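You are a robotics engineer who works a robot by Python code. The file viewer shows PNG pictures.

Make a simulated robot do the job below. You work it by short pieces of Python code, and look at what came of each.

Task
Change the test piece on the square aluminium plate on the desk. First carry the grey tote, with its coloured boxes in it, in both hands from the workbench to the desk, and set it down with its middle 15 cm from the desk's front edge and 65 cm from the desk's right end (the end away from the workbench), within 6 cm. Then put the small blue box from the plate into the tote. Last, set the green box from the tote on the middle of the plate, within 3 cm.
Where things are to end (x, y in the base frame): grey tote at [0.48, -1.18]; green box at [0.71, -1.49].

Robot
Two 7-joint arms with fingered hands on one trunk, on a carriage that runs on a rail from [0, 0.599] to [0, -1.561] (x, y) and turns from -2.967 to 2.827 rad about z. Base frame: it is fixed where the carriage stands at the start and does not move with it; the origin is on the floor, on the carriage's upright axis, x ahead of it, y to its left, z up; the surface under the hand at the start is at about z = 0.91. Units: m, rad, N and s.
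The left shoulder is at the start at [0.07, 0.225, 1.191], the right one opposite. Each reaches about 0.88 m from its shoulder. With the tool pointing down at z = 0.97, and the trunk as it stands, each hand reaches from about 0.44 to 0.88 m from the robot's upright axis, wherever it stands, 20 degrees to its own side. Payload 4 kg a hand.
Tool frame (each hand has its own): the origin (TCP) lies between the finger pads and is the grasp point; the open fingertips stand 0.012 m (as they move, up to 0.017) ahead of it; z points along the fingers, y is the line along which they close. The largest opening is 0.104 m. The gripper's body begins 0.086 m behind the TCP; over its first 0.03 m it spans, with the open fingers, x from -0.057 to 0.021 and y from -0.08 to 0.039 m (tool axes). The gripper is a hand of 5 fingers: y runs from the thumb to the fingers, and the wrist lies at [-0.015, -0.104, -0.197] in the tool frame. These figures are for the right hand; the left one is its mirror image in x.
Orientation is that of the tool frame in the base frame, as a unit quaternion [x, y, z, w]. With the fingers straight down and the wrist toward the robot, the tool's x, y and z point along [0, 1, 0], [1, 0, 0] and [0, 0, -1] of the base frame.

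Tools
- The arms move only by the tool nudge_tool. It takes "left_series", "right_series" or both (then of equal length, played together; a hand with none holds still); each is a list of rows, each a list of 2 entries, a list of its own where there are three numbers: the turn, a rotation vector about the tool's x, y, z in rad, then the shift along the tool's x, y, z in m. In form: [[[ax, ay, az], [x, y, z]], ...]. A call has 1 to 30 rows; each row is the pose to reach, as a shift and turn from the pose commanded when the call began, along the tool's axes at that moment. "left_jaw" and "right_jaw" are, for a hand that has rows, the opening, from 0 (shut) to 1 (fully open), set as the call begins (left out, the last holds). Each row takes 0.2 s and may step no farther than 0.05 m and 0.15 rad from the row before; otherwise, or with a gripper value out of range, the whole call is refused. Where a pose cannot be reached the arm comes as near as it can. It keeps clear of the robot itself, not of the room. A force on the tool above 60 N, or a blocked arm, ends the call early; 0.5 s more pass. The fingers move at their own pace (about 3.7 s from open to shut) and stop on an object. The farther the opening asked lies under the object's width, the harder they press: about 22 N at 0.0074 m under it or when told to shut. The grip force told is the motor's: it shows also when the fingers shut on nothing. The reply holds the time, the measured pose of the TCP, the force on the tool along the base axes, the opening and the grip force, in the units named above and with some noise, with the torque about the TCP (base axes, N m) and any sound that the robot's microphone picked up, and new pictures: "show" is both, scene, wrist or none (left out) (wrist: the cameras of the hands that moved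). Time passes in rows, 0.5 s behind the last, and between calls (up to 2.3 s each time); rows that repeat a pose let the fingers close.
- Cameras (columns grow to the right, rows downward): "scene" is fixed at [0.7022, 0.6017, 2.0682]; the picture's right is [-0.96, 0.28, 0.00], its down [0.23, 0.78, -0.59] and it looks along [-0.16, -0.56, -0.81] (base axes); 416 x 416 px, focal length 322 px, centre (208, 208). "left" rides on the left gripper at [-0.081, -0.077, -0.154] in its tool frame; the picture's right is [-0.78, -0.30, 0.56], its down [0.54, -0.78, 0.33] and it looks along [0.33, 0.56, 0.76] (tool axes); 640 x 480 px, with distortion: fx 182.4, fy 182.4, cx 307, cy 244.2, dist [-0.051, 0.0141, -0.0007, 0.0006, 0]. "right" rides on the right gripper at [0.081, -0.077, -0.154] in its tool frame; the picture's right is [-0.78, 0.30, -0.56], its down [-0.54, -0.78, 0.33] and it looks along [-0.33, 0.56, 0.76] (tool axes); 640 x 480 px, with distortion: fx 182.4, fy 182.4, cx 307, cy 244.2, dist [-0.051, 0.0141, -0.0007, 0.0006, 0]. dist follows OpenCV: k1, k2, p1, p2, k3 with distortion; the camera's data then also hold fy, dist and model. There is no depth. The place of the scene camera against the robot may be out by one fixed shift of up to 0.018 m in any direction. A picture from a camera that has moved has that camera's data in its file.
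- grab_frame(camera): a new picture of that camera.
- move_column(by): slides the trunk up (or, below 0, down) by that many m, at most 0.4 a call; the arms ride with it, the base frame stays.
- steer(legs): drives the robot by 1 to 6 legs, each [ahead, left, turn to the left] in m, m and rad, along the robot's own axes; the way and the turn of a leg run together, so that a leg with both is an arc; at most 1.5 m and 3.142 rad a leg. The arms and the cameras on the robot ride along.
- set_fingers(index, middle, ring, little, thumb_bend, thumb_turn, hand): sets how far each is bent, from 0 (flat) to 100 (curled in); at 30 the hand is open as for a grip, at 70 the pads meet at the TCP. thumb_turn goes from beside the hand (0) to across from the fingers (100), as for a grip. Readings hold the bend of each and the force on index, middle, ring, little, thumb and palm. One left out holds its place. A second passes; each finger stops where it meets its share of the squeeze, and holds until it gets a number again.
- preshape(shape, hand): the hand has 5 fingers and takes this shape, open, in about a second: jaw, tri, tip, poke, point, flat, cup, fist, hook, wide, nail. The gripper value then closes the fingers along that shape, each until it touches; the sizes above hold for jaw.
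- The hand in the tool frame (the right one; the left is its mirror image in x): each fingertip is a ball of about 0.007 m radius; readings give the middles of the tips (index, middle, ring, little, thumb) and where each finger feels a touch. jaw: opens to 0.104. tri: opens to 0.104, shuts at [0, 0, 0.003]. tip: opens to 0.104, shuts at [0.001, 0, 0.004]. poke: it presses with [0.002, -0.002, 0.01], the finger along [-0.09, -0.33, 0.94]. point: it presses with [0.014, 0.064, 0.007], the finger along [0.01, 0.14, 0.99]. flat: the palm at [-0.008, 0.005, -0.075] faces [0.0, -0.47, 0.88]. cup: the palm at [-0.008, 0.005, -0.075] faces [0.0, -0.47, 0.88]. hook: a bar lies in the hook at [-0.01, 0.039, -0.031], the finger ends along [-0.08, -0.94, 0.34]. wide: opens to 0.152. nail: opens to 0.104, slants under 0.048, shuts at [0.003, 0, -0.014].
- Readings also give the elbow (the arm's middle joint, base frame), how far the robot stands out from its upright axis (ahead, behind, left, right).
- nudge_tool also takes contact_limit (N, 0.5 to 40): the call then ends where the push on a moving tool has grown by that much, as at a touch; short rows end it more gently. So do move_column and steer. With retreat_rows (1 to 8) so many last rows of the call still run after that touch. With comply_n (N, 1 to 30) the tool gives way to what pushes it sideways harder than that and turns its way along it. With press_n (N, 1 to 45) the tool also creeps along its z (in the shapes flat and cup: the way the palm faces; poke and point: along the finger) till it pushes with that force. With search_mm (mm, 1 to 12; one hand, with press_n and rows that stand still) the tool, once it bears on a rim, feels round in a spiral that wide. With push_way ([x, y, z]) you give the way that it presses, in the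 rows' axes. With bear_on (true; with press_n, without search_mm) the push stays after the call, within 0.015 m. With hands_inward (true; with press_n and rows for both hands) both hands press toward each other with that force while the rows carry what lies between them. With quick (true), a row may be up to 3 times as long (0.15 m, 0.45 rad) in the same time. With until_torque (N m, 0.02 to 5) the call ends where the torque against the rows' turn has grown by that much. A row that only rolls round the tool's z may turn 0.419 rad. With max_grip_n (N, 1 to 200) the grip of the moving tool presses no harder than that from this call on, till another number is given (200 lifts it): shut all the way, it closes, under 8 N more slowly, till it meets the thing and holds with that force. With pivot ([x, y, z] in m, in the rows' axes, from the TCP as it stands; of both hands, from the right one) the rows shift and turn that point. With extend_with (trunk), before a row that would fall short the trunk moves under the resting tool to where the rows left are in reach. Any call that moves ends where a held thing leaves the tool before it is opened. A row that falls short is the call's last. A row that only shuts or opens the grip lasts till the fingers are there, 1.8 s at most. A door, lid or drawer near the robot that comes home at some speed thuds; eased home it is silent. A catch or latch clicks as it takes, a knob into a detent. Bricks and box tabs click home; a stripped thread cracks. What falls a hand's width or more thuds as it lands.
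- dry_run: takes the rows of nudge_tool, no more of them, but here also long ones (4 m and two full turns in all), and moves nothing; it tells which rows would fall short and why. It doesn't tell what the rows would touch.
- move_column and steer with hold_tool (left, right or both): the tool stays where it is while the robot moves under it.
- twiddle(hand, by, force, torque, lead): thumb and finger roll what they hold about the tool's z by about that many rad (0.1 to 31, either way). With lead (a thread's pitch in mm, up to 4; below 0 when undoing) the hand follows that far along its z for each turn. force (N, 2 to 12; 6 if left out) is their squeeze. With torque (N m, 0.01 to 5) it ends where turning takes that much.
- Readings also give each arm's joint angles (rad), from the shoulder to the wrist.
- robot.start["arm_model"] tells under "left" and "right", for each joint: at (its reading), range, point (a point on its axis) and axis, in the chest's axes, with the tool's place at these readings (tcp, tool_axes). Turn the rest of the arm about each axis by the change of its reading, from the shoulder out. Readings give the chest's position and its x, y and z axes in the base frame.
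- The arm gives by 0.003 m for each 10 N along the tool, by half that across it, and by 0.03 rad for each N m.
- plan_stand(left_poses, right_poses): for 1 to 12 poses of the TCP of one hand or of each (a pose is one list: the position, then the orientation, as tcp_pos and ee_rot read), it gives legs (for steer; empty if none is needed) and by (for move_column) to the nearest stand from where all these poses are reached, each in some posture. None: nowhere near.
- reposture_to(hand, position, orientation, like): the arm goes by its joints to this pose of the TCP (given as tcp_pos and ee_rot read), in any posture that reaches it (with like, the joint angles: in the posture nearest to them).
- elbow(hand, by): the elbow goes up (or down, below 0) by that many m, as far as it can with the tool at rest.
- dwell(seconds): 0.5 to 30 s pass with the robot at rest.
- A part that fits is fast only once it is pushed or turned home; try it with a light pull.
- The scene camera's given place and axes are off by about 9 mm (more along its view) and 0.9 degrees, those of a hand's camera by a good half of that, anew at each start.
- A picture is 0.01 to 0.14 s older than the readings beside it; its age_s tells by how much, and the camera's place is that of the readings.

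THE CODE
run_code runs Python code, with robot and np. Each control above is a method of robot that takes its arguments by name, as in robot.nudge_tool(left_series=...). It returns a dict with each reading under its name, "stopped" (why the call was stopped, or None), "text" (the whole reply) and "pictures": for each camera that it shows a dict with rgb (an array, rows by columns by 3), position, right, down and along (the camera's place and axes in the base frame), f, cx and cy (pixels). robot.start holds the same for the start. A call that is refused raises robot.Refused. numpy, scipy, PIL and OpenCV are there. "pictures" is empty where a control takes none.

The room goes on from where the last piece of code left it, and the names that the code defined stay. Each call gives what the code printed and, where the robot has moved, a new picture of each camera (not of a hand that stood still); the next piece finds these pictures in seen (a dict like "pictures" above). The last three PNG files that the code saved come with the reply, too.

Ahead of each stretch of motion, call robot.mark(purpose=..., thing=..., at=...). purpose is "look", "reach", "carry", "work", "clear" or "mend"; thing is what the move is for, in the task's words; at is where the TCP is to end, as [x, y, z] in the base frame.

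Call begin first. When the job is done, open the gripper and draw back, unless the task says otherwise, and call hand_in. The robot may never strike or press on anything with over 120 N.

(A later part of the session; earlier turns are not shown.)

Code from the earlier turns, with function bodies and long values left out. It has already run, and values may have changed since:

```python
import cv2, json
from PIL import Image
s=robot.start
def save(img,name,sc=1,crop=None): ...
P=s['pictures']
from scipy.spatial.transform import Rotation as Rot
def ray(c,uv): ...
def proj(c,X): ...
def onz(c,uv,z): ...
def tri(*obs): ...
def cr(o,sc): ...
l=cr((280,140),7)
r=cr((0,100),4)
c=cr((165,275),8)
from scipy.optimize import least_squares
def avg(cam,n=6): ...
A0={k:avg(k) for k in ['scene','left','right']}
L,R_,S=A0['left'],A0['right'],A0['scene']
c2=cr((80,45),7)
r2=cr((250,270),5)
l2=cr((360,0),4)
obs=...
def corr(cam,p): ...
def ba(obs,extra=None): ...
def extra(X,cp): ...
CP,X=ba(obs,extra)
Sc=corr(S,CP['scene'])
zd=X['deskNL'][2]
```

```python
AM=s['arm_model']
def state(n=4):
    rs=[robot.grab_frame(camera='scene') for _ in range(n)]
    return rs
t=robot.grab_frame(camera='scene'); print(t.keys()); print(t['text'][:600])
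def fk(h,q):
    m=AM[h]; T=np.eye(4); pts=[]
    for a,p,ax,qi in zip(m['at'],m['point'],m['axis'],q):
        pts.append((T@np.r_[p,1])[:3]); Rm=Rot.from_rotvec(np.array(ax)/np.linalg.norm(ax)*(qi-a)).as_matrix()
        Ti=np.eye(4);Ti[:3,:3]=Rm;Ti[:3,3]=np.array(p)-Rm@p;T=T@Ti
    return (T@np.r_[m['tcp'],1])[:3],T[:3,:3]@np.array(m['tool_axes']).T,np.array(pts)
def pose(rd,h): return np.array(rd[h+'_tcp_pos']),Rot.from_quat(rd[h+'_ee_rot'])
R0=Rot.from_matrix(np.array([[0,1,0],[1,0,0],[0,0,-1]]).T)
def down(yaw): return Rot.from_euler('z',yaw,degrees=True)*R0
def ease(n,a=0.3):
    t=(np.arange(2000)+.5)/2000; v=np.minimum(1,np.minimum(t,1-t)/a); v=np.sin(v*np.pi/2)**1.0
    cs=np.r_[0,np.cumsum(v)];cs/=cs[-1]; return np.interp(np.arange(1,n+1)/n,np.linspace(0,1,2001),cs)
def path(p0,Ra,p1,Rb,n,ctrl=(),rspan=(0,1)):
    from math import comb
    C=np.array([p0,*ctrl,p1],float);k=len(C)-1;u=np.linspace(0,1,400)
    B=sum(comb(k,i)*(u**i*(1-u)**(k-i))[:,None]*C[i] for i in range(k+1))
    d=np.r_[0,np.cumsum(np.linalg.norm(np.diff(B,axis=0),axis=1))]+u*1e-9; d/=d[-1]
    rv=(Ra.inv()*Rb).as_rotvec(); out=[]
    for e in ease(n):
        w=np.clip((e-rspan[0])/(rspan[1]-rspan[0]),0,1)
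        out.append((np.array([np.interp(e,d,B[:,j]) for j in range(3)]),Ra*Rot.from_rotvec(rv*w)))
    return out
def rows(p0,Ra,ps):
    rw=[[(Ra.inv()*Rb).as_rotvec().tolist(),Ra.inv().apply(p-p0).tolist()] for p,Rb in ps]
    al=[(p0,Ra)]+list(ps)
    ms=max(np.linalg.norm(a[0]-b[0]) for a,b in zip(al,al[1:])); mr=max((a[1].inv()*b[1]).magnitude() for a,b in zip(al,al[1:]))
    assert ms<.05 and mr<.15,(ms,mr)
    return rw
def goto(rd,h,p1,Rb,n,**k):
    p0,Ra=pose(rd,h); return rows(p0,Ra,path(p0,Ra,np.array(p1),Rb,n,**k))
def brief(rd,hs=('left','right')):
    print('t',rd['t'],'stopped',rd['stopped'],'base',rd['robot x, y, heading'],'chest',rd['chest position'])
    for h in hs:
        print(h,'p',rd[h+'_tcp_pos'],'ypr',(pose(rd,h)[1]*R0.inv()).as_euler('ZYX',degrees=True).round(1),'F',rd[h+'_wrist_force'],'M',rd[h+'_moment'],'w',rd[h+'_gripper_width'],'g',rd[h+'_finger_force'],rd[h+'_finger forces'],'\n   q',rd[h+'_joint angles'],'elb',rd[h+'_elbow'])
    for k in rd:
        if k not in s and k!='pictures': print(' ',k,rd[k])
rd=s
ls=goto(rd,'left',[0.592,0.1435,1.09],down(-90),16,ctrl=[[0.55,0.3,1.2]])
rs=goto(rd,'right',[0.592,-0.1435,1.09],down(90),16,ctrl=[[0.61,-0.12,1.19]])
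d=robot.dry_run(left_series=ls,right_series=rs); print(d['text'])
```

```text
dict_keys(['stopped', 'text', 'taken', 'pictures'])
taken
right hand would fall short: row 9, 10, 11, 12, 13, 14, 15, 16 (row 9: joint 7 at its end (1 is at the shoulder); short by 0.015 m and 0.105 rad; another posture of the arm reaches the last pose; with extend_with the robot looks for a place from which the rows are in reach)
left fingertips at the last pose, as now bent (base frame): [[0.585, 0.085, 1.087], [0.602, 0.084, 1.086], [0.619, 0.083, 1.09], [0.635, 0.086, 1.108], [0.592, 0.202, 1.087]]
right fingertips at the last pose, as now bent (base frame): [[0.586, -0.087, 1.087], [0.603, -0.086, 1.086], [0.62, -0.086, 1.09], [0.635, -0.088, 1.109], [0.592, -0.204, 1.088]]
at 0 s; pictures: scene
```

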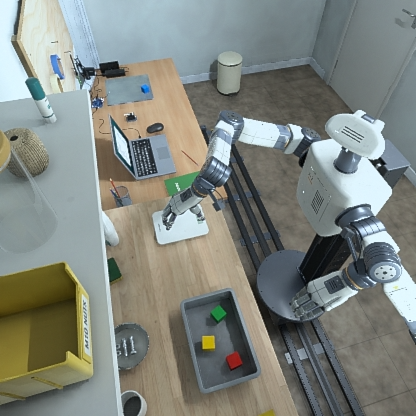

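```python
def ik(h,p,Rb,q0,chest=(0,0,1.191),w=0.003):
    lo,hi=np.array(AM[h]['range']).T; p=np.array(p)-chest; q0=np.clip(q0,lo+.021,hi-.021)
    def f(q):
        a,b,_=fk(h,q); return np.r_[a-p,0.3*(Rot.from_matrix(b)*Rb.inv()).as_rotvec(),w*(q-q0)]
    so=least_squares(f,q0,bounds=(lo+.02,hi-.02),max_nfev=60); return so.x,np.linalg.norm(so.fun[:6])
rng=np.random.default_rng(0)
def sols(h,p,Rb,n=25,chest=(0,0,1.191)):
    lo,hi=np.array(AM[h]['range']).T; out=[]
    for i in range(n):
        q,e=ik(h,p,Rb,rng.uniform(lo,hi),chest,w=0.001)
        if e<1e-3: out.append((q,fk(h,q)[2][3]+chest,min((q-lo).min(),(hi-q).min())))
    out.sort(key=lambda a:(np.sign(a[0][5]),a[1][2]))
    for q,e,m in out: print(q.round(2),'elbow',e.round(2),'margin',round(m,2))
    return out
print('right'); _=sols('right',[0.592,-0.1435,0.965],down(90))
print('left'); _=sols('left',[0.592,0.1435,0.965],down(-90))
def follow(h,q,ps,chest=(0,0,1.191),every=3):
    for i,(p,Rb) in enumerate(ps):
        q,e=ik(h,p,Rb,q,chest)
        if i%every==every-1 or i==len(ps)-1: print(i,q.round(2),round(e,4),(fk(h,q)[2][3]+chest).round(2))
    return q
ql=follow('left',np.array(s['left_joint angles']),path(*pose(s,'left'),np.array([0.592,0.1435,1.09]),down(-90),16,ctrl=[[0.55,0.3,1.2]]))
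```

```text
right
[ 0.87  0.18 -0.17  1.36  1.01 -1.97 -1.06] elbow [ 0.34 -0.28  0.99] margin 0.03
[ 0.92  0.34 -0.4   1.36  1.24 -1.81 -0.98] elbow [ 0.34 -0.33  1.01] margin 0.19
[ 1.01  0.49 -0.65  1.36  1.46 -1.64 -0.94] elbow [ 0.34 -0.37  1.04] margin 0.37
[ 1.23  0.64 -1.09  1.36  1.76 -1.39 -0.95] elbow [ 0.34 -0.42  1.1 ] margin 0.62
[ 2.03 -0.38  2.5   1.36 -1.71 -1.43 -2.33] elbow [ 0.36 -0.11  1.32] margin 0.02
[ 2.03 -0.38  2.5   1.36 -1.71 -1.43 -2.33] elbow [ 0.36 -0.11  1.32] margin 0.02
[ 2.05 -0.36  2.55  1.36 -1.74 -1.4  -2.33] elbow [ 0.36 -0.12  1.32] margin 0.02
[ 0.95  0.41 -0.51  1.36 -1.8   1.74  2.19] elbow [ 0.34 -0.35  1.02] margin 0.27
[ 2.05  0.46 -2.55  1.36 -0.11  0.85  1.58] elbow [ 0.35 -0.37  1.32] margin 0.02
[ 2.05  0.46 -2.55  1.36 -0.11  0.85  1.58] elbow [ 0.35 -0.37  1.32] margin 0.02
[ 2.03 -0.38  2.5   1.36  1.43  1.43  0.81] elbow [ 0.36 -0.11  1.32] margin 0.02
[ 2.05 -0.36  2.55  1.36  1.4   1.4   0.81] elbow [ 0.36 -0.12  1.32] margin 0.02
left
[ 1.25  0.65 -1.13  1.36  1.79 -1.36 -0.95] elbow [0.34 0.42 1.11] margin 0.64
[ 1.62  0.69 -1.74  1.36  2.2  -1.09 -1.09] elbow [0.34 0.43 1.2 ] margin 0.66
[ 0.87  0.17 -0.15  1.36 -2.15  1.99  2.08] elbow [0.34 0.28 0.99] margin 0.02
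[ 0.91  0.33 -0.38  1.36 -1.92  1.83  2.16] elbow [0.34 0.33 1.01] margin 0.18
[ 0.94  0.39 -0.48  1.36 -1.83  1.76  2.18] elbow [0.34 0.35 1.02] margin 0.25
[ 1.35  0.68 -1.29  1.36 -1.25  1.29  2.16] elbow [0.34 0.42 1.13] margin 0.72
[ 1.35  0.68 -1.29  1.36 -1.24  1.28  2.16] elbow [0.34 0.42 1.14] margin 0.72
[ 2.03 -0.38  2.5   1.36  1.43  1.43  0.81] elbow [0.36 0.11 1.32] margin 0.02
[ 2.03 -0.38  2.51  1.36  1.43  1.43  0.81] elbow [0.36 0.11 1.32] margin 0.02
[ 2.05 -0.36  2.55  1.36  1.4   1.4   0.81] elbow [0.36 0.12 1.32] margin 0.02
[ 2.05 -0.36  2.55  1.36  1.4   1.4   0.81] elbow [0.36 0.12 1.32] margin 0.02
2 [-0.2   1.64  0.99  2.11  1.77 -1.62  0.47] 0.0 [0.09 0.56 1.23]
5 [-0.43  1.84  0.94  1.94  1.94 -1.27  0.09] 0.0 [0.13 0.55 1.28]
8 [-0.74  2.07  1.01  1.73  2.19 -1.1  -0.37] 0.0 [0.2  0.51 1.32]
11 [-1.02  2.31  1.14  1.5   2.37 -1.11 -0.8 ] 0.0 [0.28 0.46 1.31]
14 [-1.13  2.49  1.14  1.33  2.51 -1.16 -1.09] 0.0 [0.33 0.42 1.3 ]
15 [-1.13  2.51  1.12  1.32  2.53 -1.16 -1.12] 0.0 [0.33 0.41 1.3 ]
at 0 s; pictures: none, as the robot has not moved
```

```python
def gripR(h,roll=25,pitch=6):
    sg=1 if h=='left' else -1
    return Rot.from_euler('y',-pitch,degrees=True)*Rot.from_euler('x',-sg*roll,degrees=True)*down(sg*90)
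CAMT={'left':([-0.081,-0.077,-0.154],[-0.78,-0.30,0.56],[0.54,-0.78,0.33],[0.33,0.56,0.76]),'right':([0.081,-0.077,-0.154],[-0.78,0.30,-0.56],[-0.54,-0.78,0.33],[-0.33,0.56,0.76])}
def camat(h,p,Rb):
    d=dict(A0[h]); a=CAMT[h]; d['position']=p+Rb.apply(a[0]); d['right'],d['down'],d['along']=Rb.apply(a[1:]); return d
for h in ['left','right']:
    sg=1 if h=='left' else -1
    G=gripR(h); print(h,G.as_matrix().T.round(2),'wrist',G.apply([sg*0.015,-0.104,-0.197]))
    p=np.array([0.6,sg*0.145,1.10])
    print('sees',proj(camat(h,p,G),[[0.54,0.19,0.96],[0.66,0.19,0.96]]))
    q=follow(h,np.array(s[h+'_joint angles']),path(*pose(s,h),p,G,16),every=4)
    q=follow(h,q,path(p,G,p-[0,0,.14],G,4),every=4)
_=sols('left',[0.6,0.145,0.96],gripR('left'),30)
ls=goto(rd,'left',[0.6,0.145,1.10],gripR('left'),18)
rs=goto(rd,'right',[0.6,-0.145,1.10],gripR('right'),18)
def ext(rd,h,pl):
    p0,Ra=pose(rd,h); return [[(Ra.inv()*Rb).as_rotvec().tolist(),Ra.inv().apply(np.array(p)-p0).tolist()] for p,Rb in pl]
more=lambda h,sg:ext(rd,h,[([x,sg*.145,z],gripR(h)) for x,z in [(.6,.96),(.6,1.05),(.47,1.05),(.47,.96),(.47,.88),(.47,.79)]])
d=robot.dry_run(left_series=ls+more('left',1),right_series=rs+more('right',-1)); print(d['text'])
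```

```text
left [[-0.99  0.   -0.1 ]
 [ 0.04  0.91 -0.42]
 [ 0.09 -0.42 -0.9 ]] wrist [-0.0382 -0.011   0.2197]
sees [[290.9213 261.4558]
 [346.048  225.5081]]
3 [-0.25  1.76  0.96  2.2   1.67 -1.66  1.05] 0.0 [0.1  0.56 1.27]
7 [-0.52  2.19  0.91  2.06  1.7  -1.48  1.74] 0.0 [0.19 0.49 1.37]
11 [-0.78  2.55  0.94  1.72  1.86 -1.44  2.22] 0.0 [0.28 0.4  1.39]
15 [-1.13  2.55  1.32  1.57  1.72 -1.63  2.5 ] 0.0225 [0.34 0.4  1.31]
3 [-1.13  2.55  0.96  1.71  1.68 -1.23  2.59] 0.0418 [0.34 0.4  1.3 ]
right [[ 0.99  0.    0.1 ]
 [ 0.04 -0.91 -0.42]
 [ 0.09  0.42 -0.9 ]] wrist [-0.0382  0.011   0.2197]
sees [[203.1631 470.0094]
 [120.5604 450.9324]]
3 [ 1.9   0.23 -1.45  1.36 -1.87  1.66 -1.76] 0.0 [ 0.39 -0.28  1.3 ]
7 [ 1.84  0.34 -1.45  1.42 -1.83  1.8  -1.32] 0.0 [ 0.38 -0.32  1.28]
11 [ 1.77  0.45 -1.43  1.46 -1.74  1.9  -0.89] 0.0 [ 0.38 -0.36  1.26]
15 [ 1.72  0.52 -1.41  1.47 -1.68  1.93 -0.65] 0.0 [ 0.37 -0.38  1.24]
3 [ 1.51  0.56 -1.51  1.55 -1.83  1.71 -0.59] 0.0 [ 0.37 -0.39  1.17]
[ 1.19  0.48 -1.04  1.55  0.98 -1.99  2.42] elbow [0.36 0.37 1.09] margin 0.02
[ 1.19  0.48 -1.04  1.55  0.98 -1.99  2.42] elbow [0.36 0.37 1.09] margin 0.02
[ 1.19  0.48 -1.04  1.55  0.98 -1.99  2.42] elbow [0.36 0.37 1.09] margin 0.02
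[ 1.96  0.45 -2.19  1.55  1.74 -1.28  2.57] elbow [0.36 0.36 1.3 ] margin 0.38
[ 1.44  0.55 -1.41  1.55 -1.9   1.77 -0.61] elbow [0.37 0.39 1.15] margin 0.23
[ 1.7   0.55 -1.79  1.55 -1.66  1.54 -0.56] elbow [0.37 0.39 1.23] margin 0.46
[ 1.94  0.46 -2.16  1.55 -1.42  1.3  -0.57] elbow [0.37 0.36 1.29] margin 0.41
[ 1.95  0.45 -2.16  1.55 -1.41  1.29 -0.57] elbow [0.37 0.36 1.29] margin 0.4
[ 2.15  0.26 -2.53  1.55 -1.09  1.02 -0.67] elbow [0.36 0.3  1.36] margin 0.03
[ 2.16  0.26 -2.55  1.55 -1.08  1.01 -0.67] elbow [0.36 0.3  1.36] margin 0.02
[ 2.16  0.26 -2.55  1.55 -1.08  1.01 -0.67] elbow [0.36 0.3  1.36] margin 0.02
every row is in reach
left fingertips at the last pose, as now bent (base frame): [[0.478, 0.196, 0.763], [0.461, 0.197, 0.76], [0.444, 0.199, 0.762], [0.427, 0.205, 0.778], [0.467, 0.091, 0.813]]
right fingertips at the last pose, as now bent (base frame): [[0.479, -0.197, 0.764], [0.462, -0.198, 0.761], [0.445, -0.2, 0.763], [0.428, -0.206, 0.779], [0.468, -0.092, 0.813]]
at 0 s; pictures: scene
```

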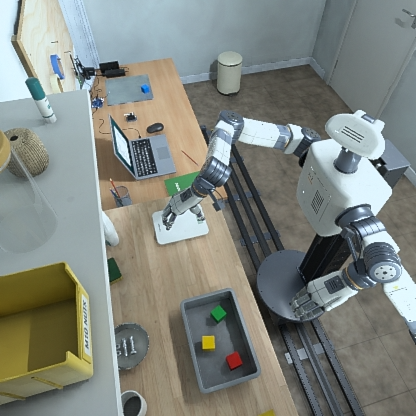

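```python
robot.mark(purpose='reach',thing='grey tote',at=[0.6,0.197,0.96])
ls=goto(rd,'left',[0.605,0.147,1.09],gripR('left'),19,ctrl=[[0.53,0.27,1.19]])
rs=goto(rd,'right',[0.605,-0.147,1.09],gripR('right'),19)
d=robot.dry_run(left_series=ls+more('left',1),right_series=rs+more('right',-1)); print(d['text'][:200],d.keys())
if d['text'].startswith('every row'):
    rd=robot.nudge_tool(left_series=ls,right_series=rs,left_jaw=0.58,right_jaw=0.58); brief(rd); print(rd['right_fingertips'],rd['stands out'])
```

```text
left hand would fall short: row 17, 18, 19, 20, 21, 24, 25 (row 17: joint 1, 2 at its end (1 is at the shoulder); short by 0.013 m and 0.052 rad; another posture of the arm reaches the last pose; with dict_keys(['stopped', 'text', 'left hand would fall short', 'left fingertips at the last pose, as now bent (base frame)', 'right fingertips at the last pose, as now bent (base frame)', 'pictures'])
at 0 s; pictures: scene
```

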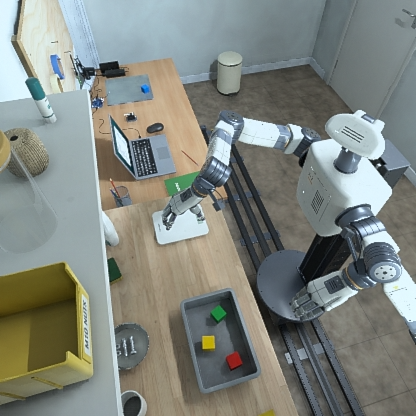

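```python
for ctrl,rsp in [([],(0,1)),([[0.47,0.27,1.19]],(0,1)),([[0.45,0.27,1.13]],(0,1)),([[0.42,0.25,1.10]],(0,1)),([[0.45,0.27,1.13]],(0.15,1)),([[0.42,0.25,1.10]],(0.15,1)),([[0.5,0.3,1.13]],(0.15,1)),([],(0.15,1))]:
    ls=goto(rd,'left',[0.605,0.147,1.09],gripR('left'),21,ctrl=ctrl,rspan=rsp)
    d=robot.dry_run(left_series=ls+more('left',1)); print(ctrl,rsp,d['text'][:90].split('\n')[0])
    q=follow('left',np.array(s['left_joint angles']),path(*pose(s,'left'),np.array([0.605,0.147,1.09]),gripR('left'),21,ctrl=ctrl,rspan=rsp),every=7)
```

```text
[] (0, 1) every row is in reach
6 [-0.34  1.9   0.92  2.18  1.66 -1.58  1.29] 0.0 [0.12 0.54 1.31]
13 [-0.71  2.44  0.91  1.85  1.79 -1.42  2.08] 0.0 [0.25 0.43 1.39]
20 [-1.13  2.55  1.28  1.57  1.72 -1.6   2.49] 0.0238 [0.34 0.4  1.31]
[[0.47, 0.27, 1.19]] (0, 1) every row is in reach
6 [-0.34  1.93  0.93  2.15  1.68 -1.58  1.29] 0.0 [0.13 0.54 1.31]
13 [-0.7   2.46  0.91  1.83  1.81 -1.43  2.07] 0.0 [0.25 0.43 1.39]
20 [-1.13  2.55  1.28  1.57  1.72 -1.6   2.49] 0.0238 [0.34 0.4  1.31]
[[0.45, 0.27, 1.13]] (0, 1) every row is in reach
6 [-0.34  1.87  0.91  2.23  1.63 -1.58  1.32] 0.0 [0.12 0.55 1.29]
13 [-0.72  2.42  0.91  1.9   1.77 -1.41  2.12] 0.0 [0.25 0.44 1.38]
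20 [-1.13  2.55  1.28  1.57  1.72 -1.6   2.49] 0.0238 [0.34 0.4  1.31]
[[0.42, 0.25, 1.1]] (0, 1) every row is in reach
6 [-0.33  1.84  0.91  2.3   1.63 -1.59  1.36] 0.0 [0.12 0.55 1.29]
13 [-0.73  2.42  0.91  1.95  1.75 -1.4   2.18] 0.0 [0.26 0.44 1.38]
20 [-1.13  2.55  1.28  1.57  1.72 -1.6   2.49] 0.0238 [0.34 0.4  1.31]
[[0.45, 0.27, 1.13]] (0.15, 1) every row is in reach
6 [-0.32  1.82  0.91  2.25  1.62 -1.53  1.11] 0.0 [0.11 0.55 1.28]
13 [-0.71  2.42  0.9   1.91  1.74 -1.38  2.06] 0.0 [0.25 0.44 1.38]
20 [-1.13  2.55  1.28  1.57  1.72 -1.6   2.49] 0.0238 [0.34 0.4  1.31]
[[0.42, 0.25, 1.1]] (0.15, 1) left hand would fall short: row 19, 20, 21, 22, 23, 26, 27 (row 19: joint 1, 2 at its end 
6 [-0.31  1.79  0.91  2.31  1.61 -1.54  1.15] 0.0 [0.11 0.55 1.27]
13 [-0.72  2.42  0.9   1.97  1.72 -1.38  2.12] 0.0 [0.25 0.44 1.38]
20 [-1.13  2.55  1.28  1.57  1.72 -1.6   2.49] 0.0238 [0.34 0.4  1.31]
[[0.5, 0.3, 1.13]] (0.15, 1) every row is in reach
6 [-0.34  1.82  0.9   2.18  1.6  -1.51  1.05] 0.0 [0.11 0.55 1.28]
13 [-0.72  2.41  0.89  1.85  1.73 -1.38  1.99] 0.0 [0.25 0.44 1.38]
20 [-1.13  2.55  1.28  1.57  1.72 -1.6   2.49] 0.0238 [0.34 0.4  1.31]
[] (0.15, 1) every row is in reach
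6 [-0.33  1.86  0.92  2.2   1.64 -1.52  1.09] 0.0 [0.12 0.55 1.29]
13 [-0.7   2.44  0.9   1.87  1.77 -1.4   2.02] 0.0 [0.25 0.43 1.39]
20 [-1.13  2.55  1.28  1.57  1.72 -1.6   2.49] 0.0238 [0.34 0.4  1.31]
at 0 s; pictures: scene
```

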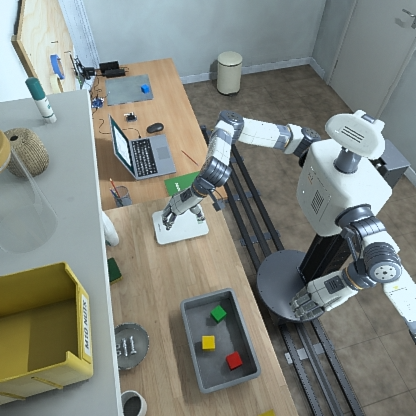

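```python
q0=np.array(s['left_joint angles'])
for guess in [[1.85,0.5,-1.7,1.47,1.6,-1.75,2.5],[1.95,0.45,-1.9,1.47,1.7,-1.6,2.5]]:
    qL,e=ik('left',[0.605,0.147,1.09],gripR('left'),np.array(guess)); print(qL,e)
    for u in np.linspace(0,1,9):
        a,b,pts=fk('left',q0+(qL-q0)*u); print(round(u,2),(a+[0,0,1.191]).round(3),b[:,2].round(2),(pts[3]+[0,0,1.191]).round(2))
```

```text
[ 1.8756  0.5282 -1.6765  1.4602  1.6149 -1.7526  2.4822] 1.4600890801043079e-06
0.0 [0.348 0.385 1.228] [-0.  0. -1.] [0.08 0.57 1.2 ]
0.12 [0.371 0.393 1.196] [-0.06 -0.33 -0.94] [0.09 0.56 1.16]
0.25 [0.406 0.377 1.164] [-0.1  -0.59 -0.8 ] [0.12 0.55 1.12]
0.38 [0.448 0.337 1.137] [-0.15 -0.75 -0.65] [0.16 0.54 1.1 ]
0.5 [0.488 0.279 1.117] [-0.2  -0.82 -0.54] [0.22 0.52 1.09]
0.62 [0.52  0.214 1.103] [-0.23 -0.82 -0.52] [0.27 0.49 1.11]
0.75 [0.545 0.16  1.09 ] [-0.21 -0.77 -0.6 ] [0.32 0.45 1.15]
0.88 [0.571 0.133 1.081] [-0.11 -0.64 -0.76] [0.35 0.42 1.21]
1.0 [0.605 0.147 1.09 ] [ 0.09 -0.42 -0.9 ] [0.36 0.38 1.28]
[ 2.0011  0.5057 -1.87    1.4602  1.7388 -1.6352  2.4696] 3.009369060124191e-06
0.0 [0.348 0.385 1.228] [-0.  0. -1.] [0.08 0.57 1.2 ]
0.12 [0.372 0.387 1.195] [-0.07 -0.34 -0.94] [0.09 0.56 1.16]
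0.25 [0.409 0.364 1.163] [-0.12 -0.61 -0.78] [0.12 0.55 1.12]
0.38 [0.45  0.316 1.139] [-0.19 -0.77 -0.61] [0.17 0.54 1.1 ]
0.5 [0.488 0.251 1.122] [-0.26 -0.83 -0.5 ] [0.23 0.51 1.1 ]
0.62 [0.516 0.182 1.108] [-0.29 -0.82 -0.48] [0.28 0.48 1.13]
0.75 [0.538 0.13  1.091] [-0.27 -0.77 -0.58] [0.33 0.45 1.17]
0.88 [0.565 0.114 1.079] [-0.14 -0.65 -0.75] [0.35 0.41 1.24]
1.0 [0.605 0.147 1.09 ] [ 0.09 -0.42 -0.9 ] [0.35 0.37 1.31]
at 0 s; pictures: none, as the robot has not moved
```

```python
robot.mark(purpose='reach',thing='grey tote',at=[0.607,0.197,0.96])
rs=goto(rd,'right',[0.605,-0.147,1.09],gripR('right'),17)
rd=robot.nudge_tool(right_series=rs,right_jaw=0.58); brief(rd)
if rd['stopped'] is None:
    robot.mark(purpose='reach',thing='grey tote',at=[0.607,0.483,0.96])
    rd=robot.reposture_to(hand='left',position=[0.605,0.147,1.09],orientation=gripR('left').as_quat().tolist(),like=[1.8756,0.5282,-1.6765,1.4602,1.6149,-1.7526,2.4822]); brief(rd); print(rd['right_fingertips'],rd['stands out'])
```

```text
t 3.9 stopped None base [0.0, -0.0003, -0.003] chest [-0.0002, -0.0009, 1.1917]
left p [0.3483, 0.385, 1.2297] ypr [-0.  -0.1  0.1] F [0.1, -0.6, 0.1] M [0.05, -0.02, -0.01] w 0.1034 g 0.1 [0.0, 0.0, 0.1, 0.0, 0.0, 0.0] 
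   q [-0.119, 1.562, 1.054, 2.183, 1.735, -1.812, 0.623] elb [0.0812, 0.5673, 1.205]
right p [0.6052, -0.1487, 1.0913] ypr [-87.   24.7   6.8] F [0.5, -0.2, -0.1] M [-0.02, 0.0, 0.03] w 0.0612 g 0.0 [0.1, 0.0, 0.0, 0.0, 0.1, 0.0] 
   q [1.852, 0.536, -1.641, 1.466, -1.553, 1.773, -0.661] elb [0.359, -0.3796, 1.2795]
  right joints allow a turn about the tool's z of [4.189, -2.094]
t 8.7 stopped None base [0.0, -0.0003, -0.003] chest [-0.0001, -0.0009, 1.1917]
left p [0.6046, 0.147, 1.0912] ypr [87.2 24.9 -6.7] F [0.2, -1.7, 0.0] M [0.03, -0.04, -0.04] w 0.1037 g 0.0 [0.1, 0.1, 0.1, 0.0, 0.1, 0.0] 
   q [1.838, 0.534, -1.621, 1.463, 1.58, -1.782, 2.484] elb [0.3621, 0.3813, 1.271]
right p [0.6055, -0.1483, 1.0909] ypr [-86.9  24.7   6.8] F [-0.4, -0.1, -0.3] M [-0.01, 0.0, 0.01] w 0.0612 g 0.2 [0.0, 0.0, 0.1, 0.1, 0.0, 0.1] 
   q [1.852, 0.534, -1.642, 1.466, -1.553, 1.772, -0.663] elb [0.359, -0.3796, 1.2795]
[[0.0058, 0.0384, 0.0038], [-0.0117, 0.0375, 0.0042], [-0.0266, 0.0384, 0.0], [-0.0419, 0.0388, -0.012], [-0.0007, -0.0384, 0.0033]] [0.625, 0.228, 0.819, 1.781]
at 9 s; pictures: scene, right, left
```

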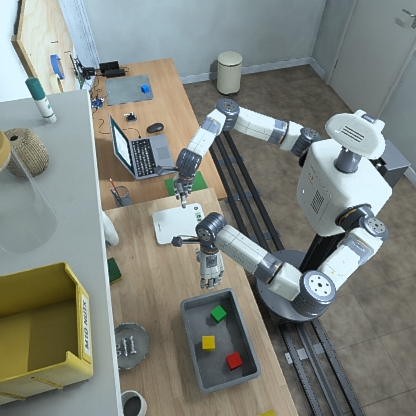

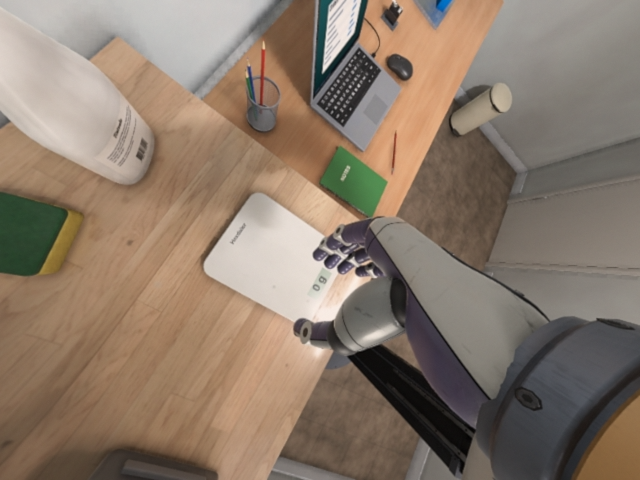

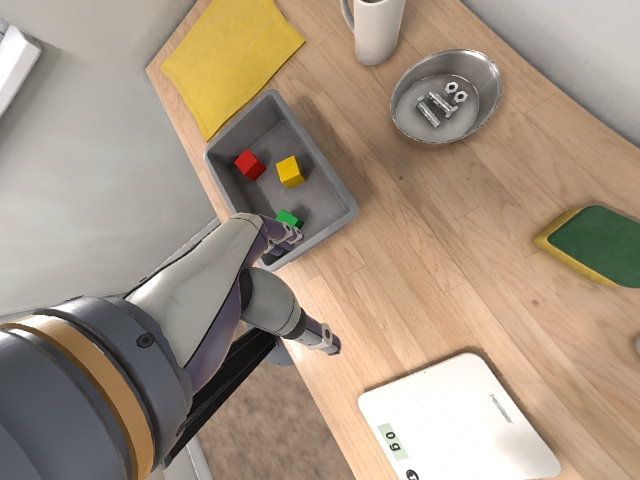

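```python
A1={k:avg(k) for k in ['left','right']}
save(np.clip(A1['right']['rgb']*1.9,0,255),'a.png',8,(85,430,230,480))
save(A1['left']['rgb'],'b.png',6,(195,80,370,280))
save(A1['right']['rgb'],'c.png',6,(280,200,430,370))
```

```text
at 9 s; pictures: a.png, b.png, c.png
```

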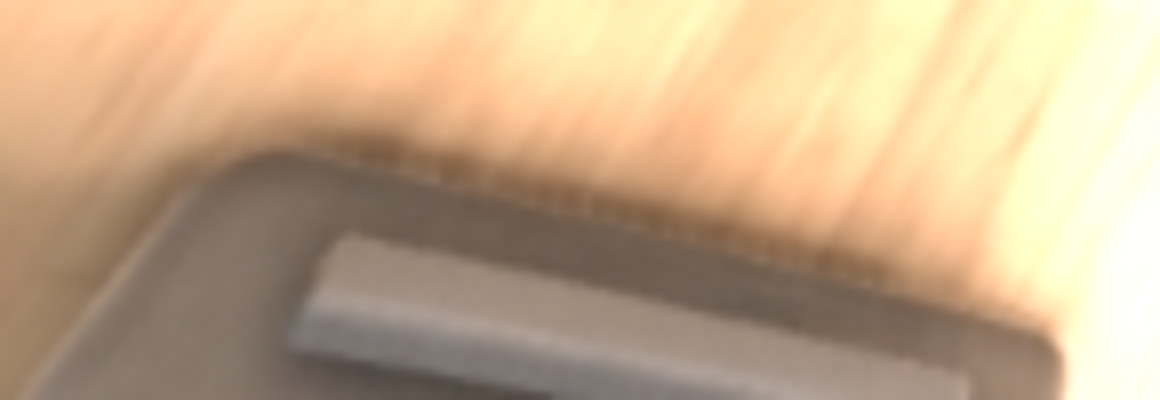

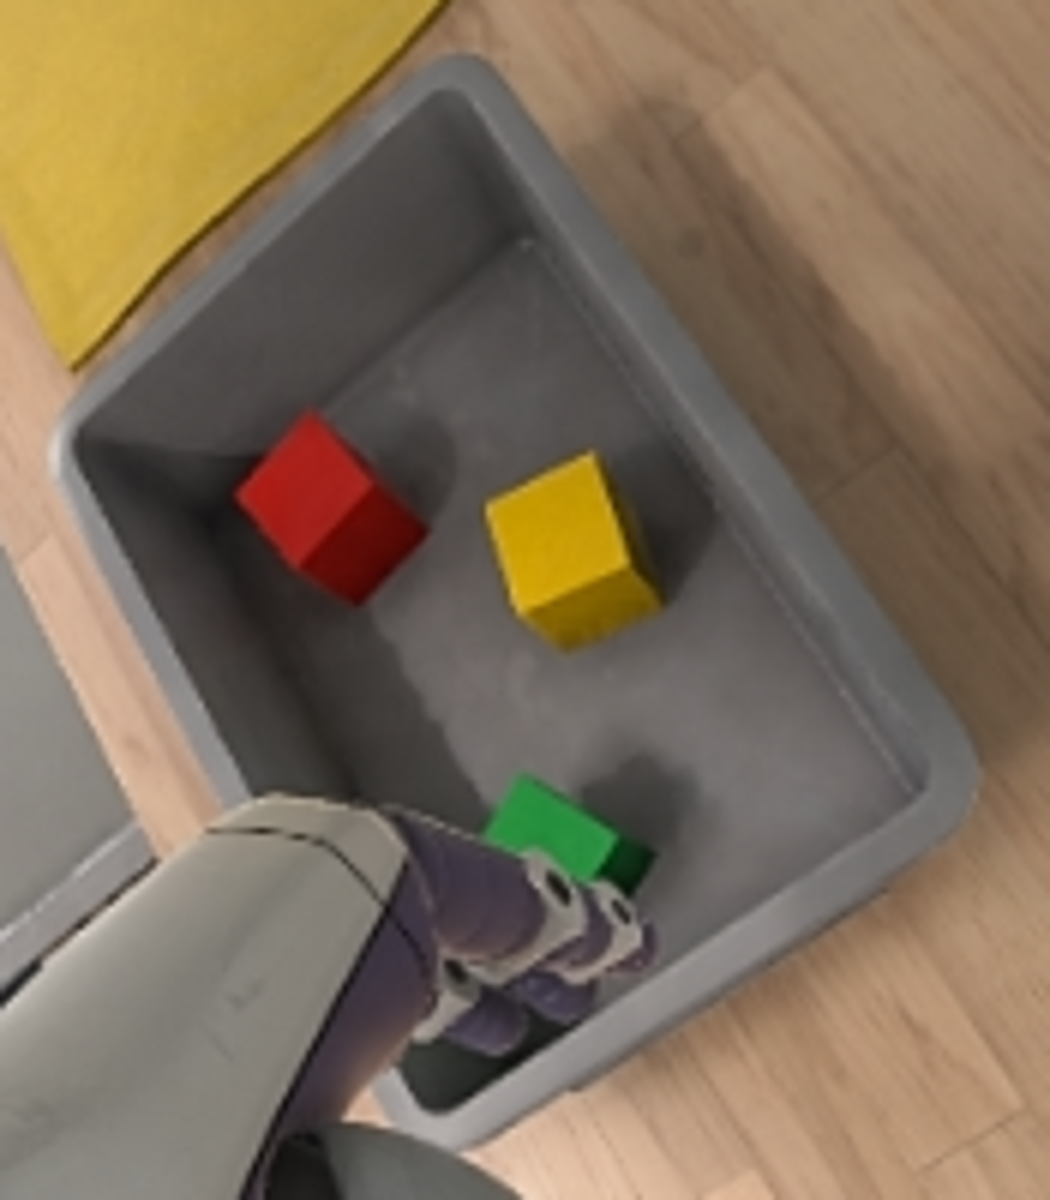

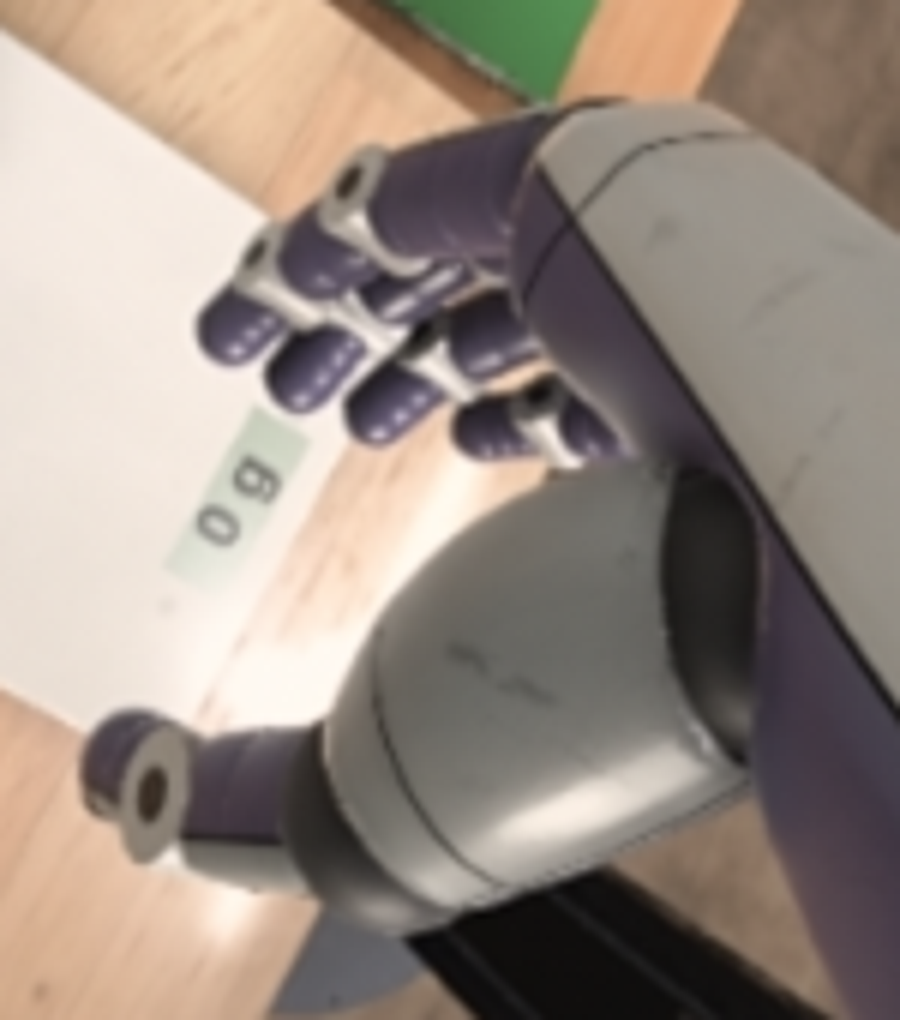

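```python
L1,R1=A1['left'],A1['right']
l4=cr((195,80),6); r4=cr((85,430),8); r5=cr((70,205),8); r6=cr((280,200),6)
for k,uv in dict(rimFR=(930,790),rimNR=(432,1115),rimFL=(452,85),rimNL=(70,440),g1=(620,835),g2=(525,772),y1=(631,563),y2=(594,451),y3=(486,502),y4=(519,614)).items(): obs[k].append(('left',L1,l4(*uv)))
obs['knot'].append(('left',L1,(400,177.5)))
obs['lugF']=[('right',R1,r4(345,232)),('right',R_,r5(812,372)),('left',L1,l4(888,888))]
obs['lugN']=[('right',R1,r4(967,377)),('right',R_,r5(410,830)),('left',L1,l4(580,1090))]
for k,uv in dict(lcd1=(165,566),lcd2=(212,593),lcd3=(308,433),lcd4=(258,406)).items(): obs[k].append(('right',R1,r6(*uv)))
CP,X=ba(obs,extra); print(CP)
for k,v in X.items(): print(k,v)
R1c=corr(R1,CP['right']); L1c=corr(L1,CP['left'])
def ony(c,uv,y):
    o,d=ray(c,uv); return o+d*(y-o[1])/d[1]
top=ony(R1c,r4(312,292),X['lugF'][1]); print('lug top',top,'at wall',onz(R1c,r4(288,345),top[2]))
print('wall bottom',onz(R1c,r4(500,200),.912),onz(R1c,r4(950,310),.912))
print('rim outer',onz(L1c,l4(760,925),.982),onz(L1c,l4(745,900),.982),onz(L1c,l4(250,222),.982),onz(L1c,l4(265,245),.982))
print('red',[onz(L1c,l4(*u),.954) for u in [(310,408),(235,495),(302,568),(377,482)]])
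print('tips px',(proj(R1c,pose(rd,'right')[0]+pose(rd,'right')[1].apply(rd['right_fingertips']))+.5-[280,200])*6)
```

```text
rms 0.7094117344354682
{'scene': array([-0.0027, -0.0027, -0.0192,  0.0044, -0.007 , -0.0065]), 'left': array([-0.0037, -0.0013, -0.0007,  0.0051,  0.0076,  0.0039]), 'right': array([-0.0062, -0.0039,  0.0074,  0.0036,  0.0002,  0.0049])}
rimFR [0.6838 0.2088 0.9808]
rimNR [0.5139 0.2096 0.9815]
rimFL [0.6858 0.4813 0.9806]
rimNL [0.5146 0.4805 0.9815]
g1 [0.6013 0.2559 0.9536]
g2 [0.5845 0.2919 0.9532]
g3 [0.5482 0.2751 0.9535]
g4 [0.5648 0.2383 0.9529]
y1 [0.6494 0.3263 0.9541]
y2 [0.6597 0.3656 0.9537]
y3 [0.6205 0.3752 0.9533]
y4 [0.611  0.3353 0.9541]
knot [0.7961 0.222  0.9109]
lcd1 [ 0.5435 -0.1298  0.9303]
lcd2 [ 0.5218 -0.131   0.9288]
lcd3 [ 0.5214 -0.1898  0.9293]
lcd4 [ 0.5435 -0.1879  0.9314]
pen1 [ 0.483  -0.793   0.7373]
pen2 [ 0.4117 -0.636   0.7366]
lap1 [ 0.5529 -0.6217  0.7453]
lap2 [ 0.5505 -0.9415  0.7517]
book [ 0.6289 -0.5667  0.7552]
deskNL [ 0.3236 -0.3822  0.733 ]
plateNL [ 0.5539 -1.3349  0.7376]
lugF [0.659  0.1987 0.9335]
lugN [0.5416 0.1985 0.9348]
lug top [0.6581 0.1987 0.9418] at wall [0.6565 0.2059 0.9418]
wall bottom [0.6363 0.2116 0.912 ] [0.543  0.2118 0.912 ]
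rim outer [0.6268 0.2023 0.982 ] [0.6269 0.2103 0.982 ] [0.6085 0.4946 0.982 ] [0.6088 0.4833 0.982 ]
red [array([0.5865, 0.4497, 0.954 ]), array([0.5465, 0.4433, 0.954 ]), array([0.5547, 0.4021, 0.954 ]), array([0.5933, 0.4087, 0.954 ])]
tips px [[222.0241 306.3941]
 [289.7021 358.9   ]
 [362.171  388.1386]
 [464.3632 410.1025]
 [120.3725 739.8419]]
at 9 s; pictures: none, as the robot has not moved
```

```python
robot.mark(purpose='reach',thing='grey tote',at=[0.606,0.206,0.964])
rd=robot.steer(legs=[[0,0.345,0]]); brief(rd)
A2={k:avg(k) for k in ['left','right']}
def overlay(cam,pts,name,sc,crop):
    im=np.ascontiguousarray(np.clip(cam['rgb'],0,255)[crop[1]:crop[3],crop[0]:crop[2]].astype(np.uint8)); im=cv2.resize(im,None,fx=sc,fy=sc,interpolation=cv2.INTER_CUBIC)
    for u in (proj(cam,np.array(pts))+.5-crop[:2])*sc:
        if np.all(np.abs(u)<5000): cv2.circle(im,(int(u[0]),int(u[1])),3,(255,0,255),-1)
    Image.fromarray(im).save(name)
pts=[X[k] for k in X if k[0] in 'rgy' or k.startswith('lug')]
overlay(corr(A2['left'],CP['left']),pts,'a.png',3,(200,130,600,480))
overlay(corr(A2['right'],CP['right']),pts,'b.png',3,(20,130,420,480))
```

```text
t 11.4 stopped None base [-0.001, 0.3513, -0.004] chest [0.0003, 0.3496, 1.1921]
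left p [0.6065, 0.4966, 1.0888] ypr [87.1 24.8 -6.6] F [-0.2, 0.1, 0.0] M [0.01, 0.01, 0.0] w 0.1037 g 0.1 [0.1, 0.0, 0.1, 0.0, 0.0, 0.0] 
   q [1.836, 0.531, -1.62, 1.463, 1.578, -1.784, 2.485] elb [0.3658, 0.7278, 1.2704]
right p [0.6054, 0.2002, 1.0909] ypr [-86.9  24.6   6.8] F [0.7, -0.3, 0.5] M [0.03, -0.03, -0.03] w 0.0612 g 0.1 [0.0, 0.1, 0.0, 0.1, 0.0, 0.0] 
   q [1.852, 0.534, -1.642, 1.466, -1.553, 1.772, -0.663] elb [0.3627, -0.0318, 1.2765]
at 11 s; pictures: scene, right, left, a.png, b.png
```

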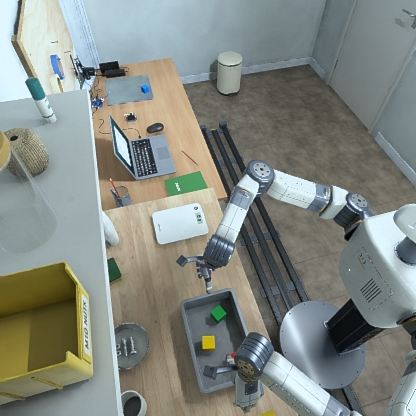

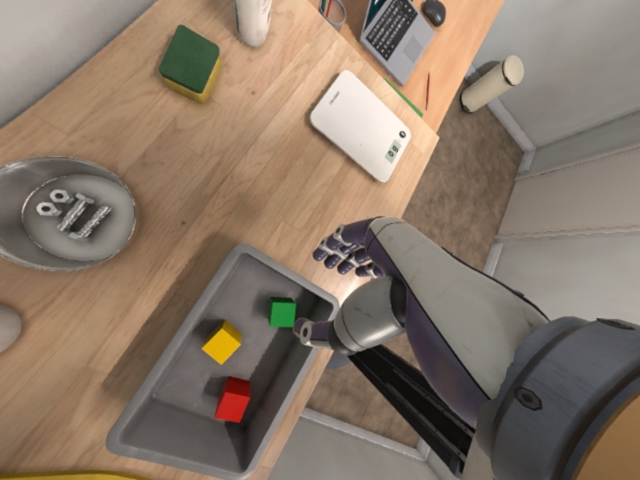

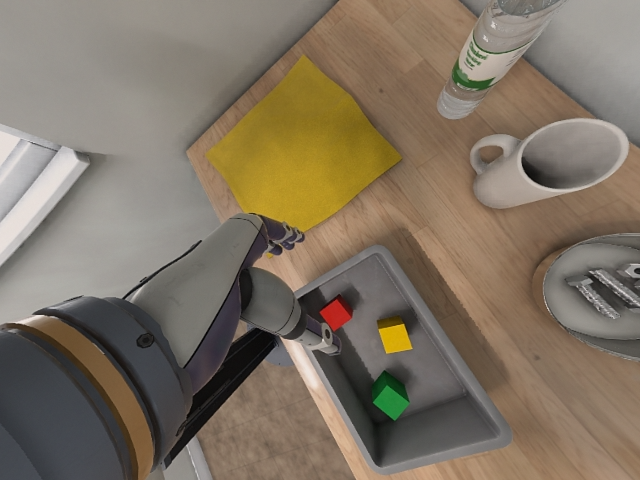

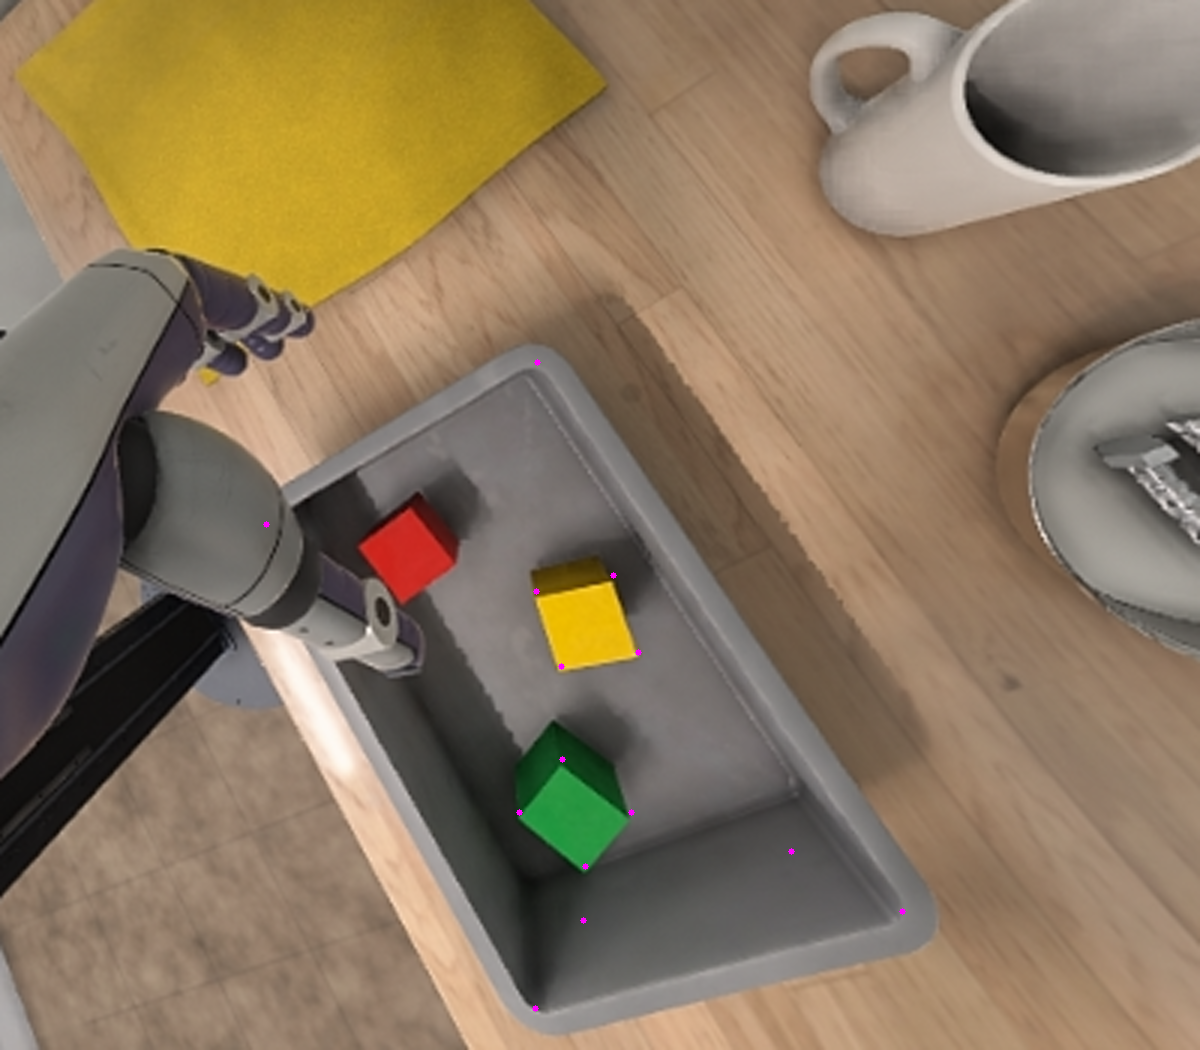

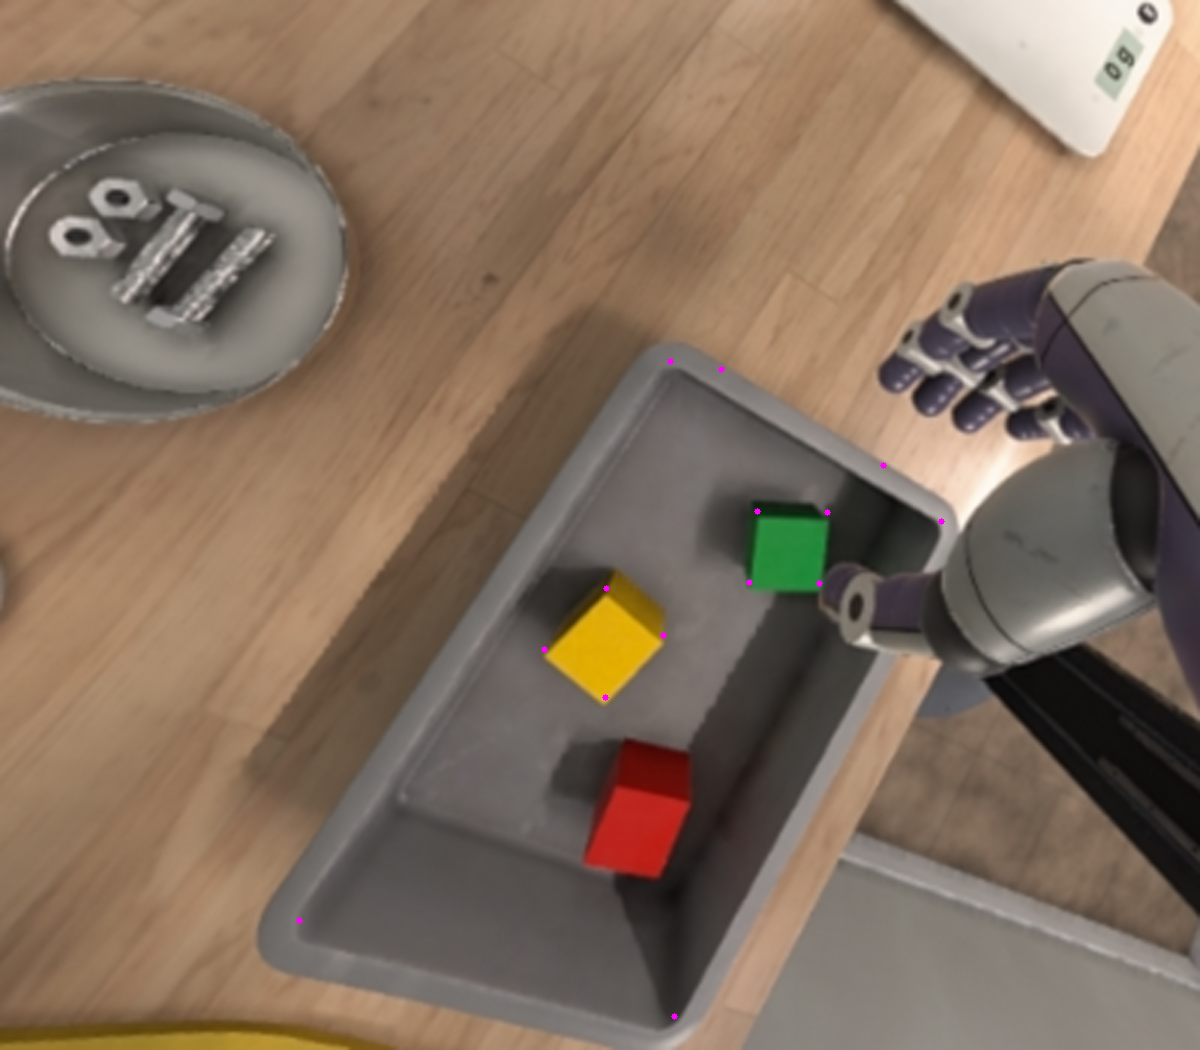

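```python
L2,R2=A2['left'],A2['right']; la=cr((200,130),3); ra=cr((20,130),3)
for k,uv in dict(rimFR=(901,919),rimNR=(537,1010),g1=(630,817),g2=(562,762),g3=(516,813),g4=(584,873),y1=(638,657),y2=(612,580),y3=(535,594),y4=(559,671),knot=(1010,682)).items(): obs[k].append(('left',L2,la(*uv)))
for k,uv in dict(rimFL=(298,941),rimNL=(674,1024),g1=(756,516),g2=(748,590),g4=(828,518),y1=(605,594),y2=(543,656),y3=(605,706),y4=(664,643),knot=(490,279)).items(): obs[k].append(('right',R2,ra(*uv)))
rd1tips=np.array([[0.0058, 0.0384, 0.0038], [-0.0112, 0.038, 0.0042], [-0.027, 0.0384, 0.0], [-0.0419, 0.0388, -0.012]])
p1R=(np.array([0.6054,-0.1485,1.0911]),Rot.from_euler('ZYX',[-86.95,24.7,6.8],degrees=True)*R0)
def extra2(X,cp):
    e=extra(X,cp)
    pr=proj(corr(R1,cp['right']),p1R[0]+p1R[1].apply(rd1tips))
    e+=list(((pr-[r6(*u) for u in [(232,328),(300,375),(380,408),(482,428)]])/1.5).ravel()); return e
CP,X=ba(obs,extra2); print(CP)
for k,v in X.items(): print(k,v)
L2c,R2c=corr(L2,CP['left']),corr(R2,CP['right'])
print('left rim out/in',onz(L2c,la(400,418),.98),onz(L2c,la(412,441),.98),'right rim out/in',onz(R2c,ra(812,421),.98),onz(R2c,ra(800,441),.98))
print('cloth',onz(L2c,la(312,307),.91),onz(L2c,la(210,383),.91))
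```

```text
rms 0.8563646934830792
{'scene': array([-0.0018, -0.0013, -0.0171,  0.0052, -0.0088, -0.009 ]), 'left': array([-0.0027, -0.0028, -0.0012,  0.003 ,  0.0051,  0.0011]), 'right': array([-0.0065, -0.0072,  0.0093,  0.0014, -0.0034, -0.0003])}
rimFR [0.6837 0.2093 0.9828]
rimNR [0.5154 0.2098 0.9829]
rimFL [0.6829 0.4823 0.9834]
rimNL [0.5146 0.4795 0.9829]
g1 [0.6021 0.2561 0.9553]
g2 [0.5853 0.2922 0.9548]
g3 [0.5489 0.2756 0.9544]
g4 [0.5655 0.2383 0.9552]
y1 [0.6496 0.3262 0.9558]
y2 [0.6596 0.3654 0.9555]
y3 [0.6206 0.3752 0.9548]
y4 [0.6109 0.3352 0.9558]
knot [0.7962 0.2227 0.9114]
lcd1 [ 0.5461 -0.1309  0.9289]
lcd2 [ 0.5245 -0.1322  0.9275]
lcd3 [ 0.5244 -0.1909  0.9283]
lcd4 [ 0.5465 -0.1889  0.9303]
pen1 [ 0.4868 -0.7922  0.7378]
pen2 [ 0.4149 -0.6359  0.7371]
lap1 [ 0.5561 -0.6222  0.7442]
lap2 [ 0.5549 -0.9404  0.752 ]
book [ 0.6319 -0.5665  0.754 ]
deskNL [ 0.3258 -0.3826  0.7336]
plateNL [ 0.5596 -1.3335  0.7382]
lugF [0.6596 0.2    0.9306]
lugN [0.5416 0.1993 0.932 ]
left rim out/in [0.6127 0.4935 0.98  ] [0.6117 0.48   0.98  ] right rim out/in [0.6093 0.1965 0.98  ] [0.6093 0.2084 0.98  ]
cloth [0.5875 0.5892 0.91  ] [0.4922 0.5854 0.91  ]
at 11 s; pictures: none, as the robot has not moved
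```

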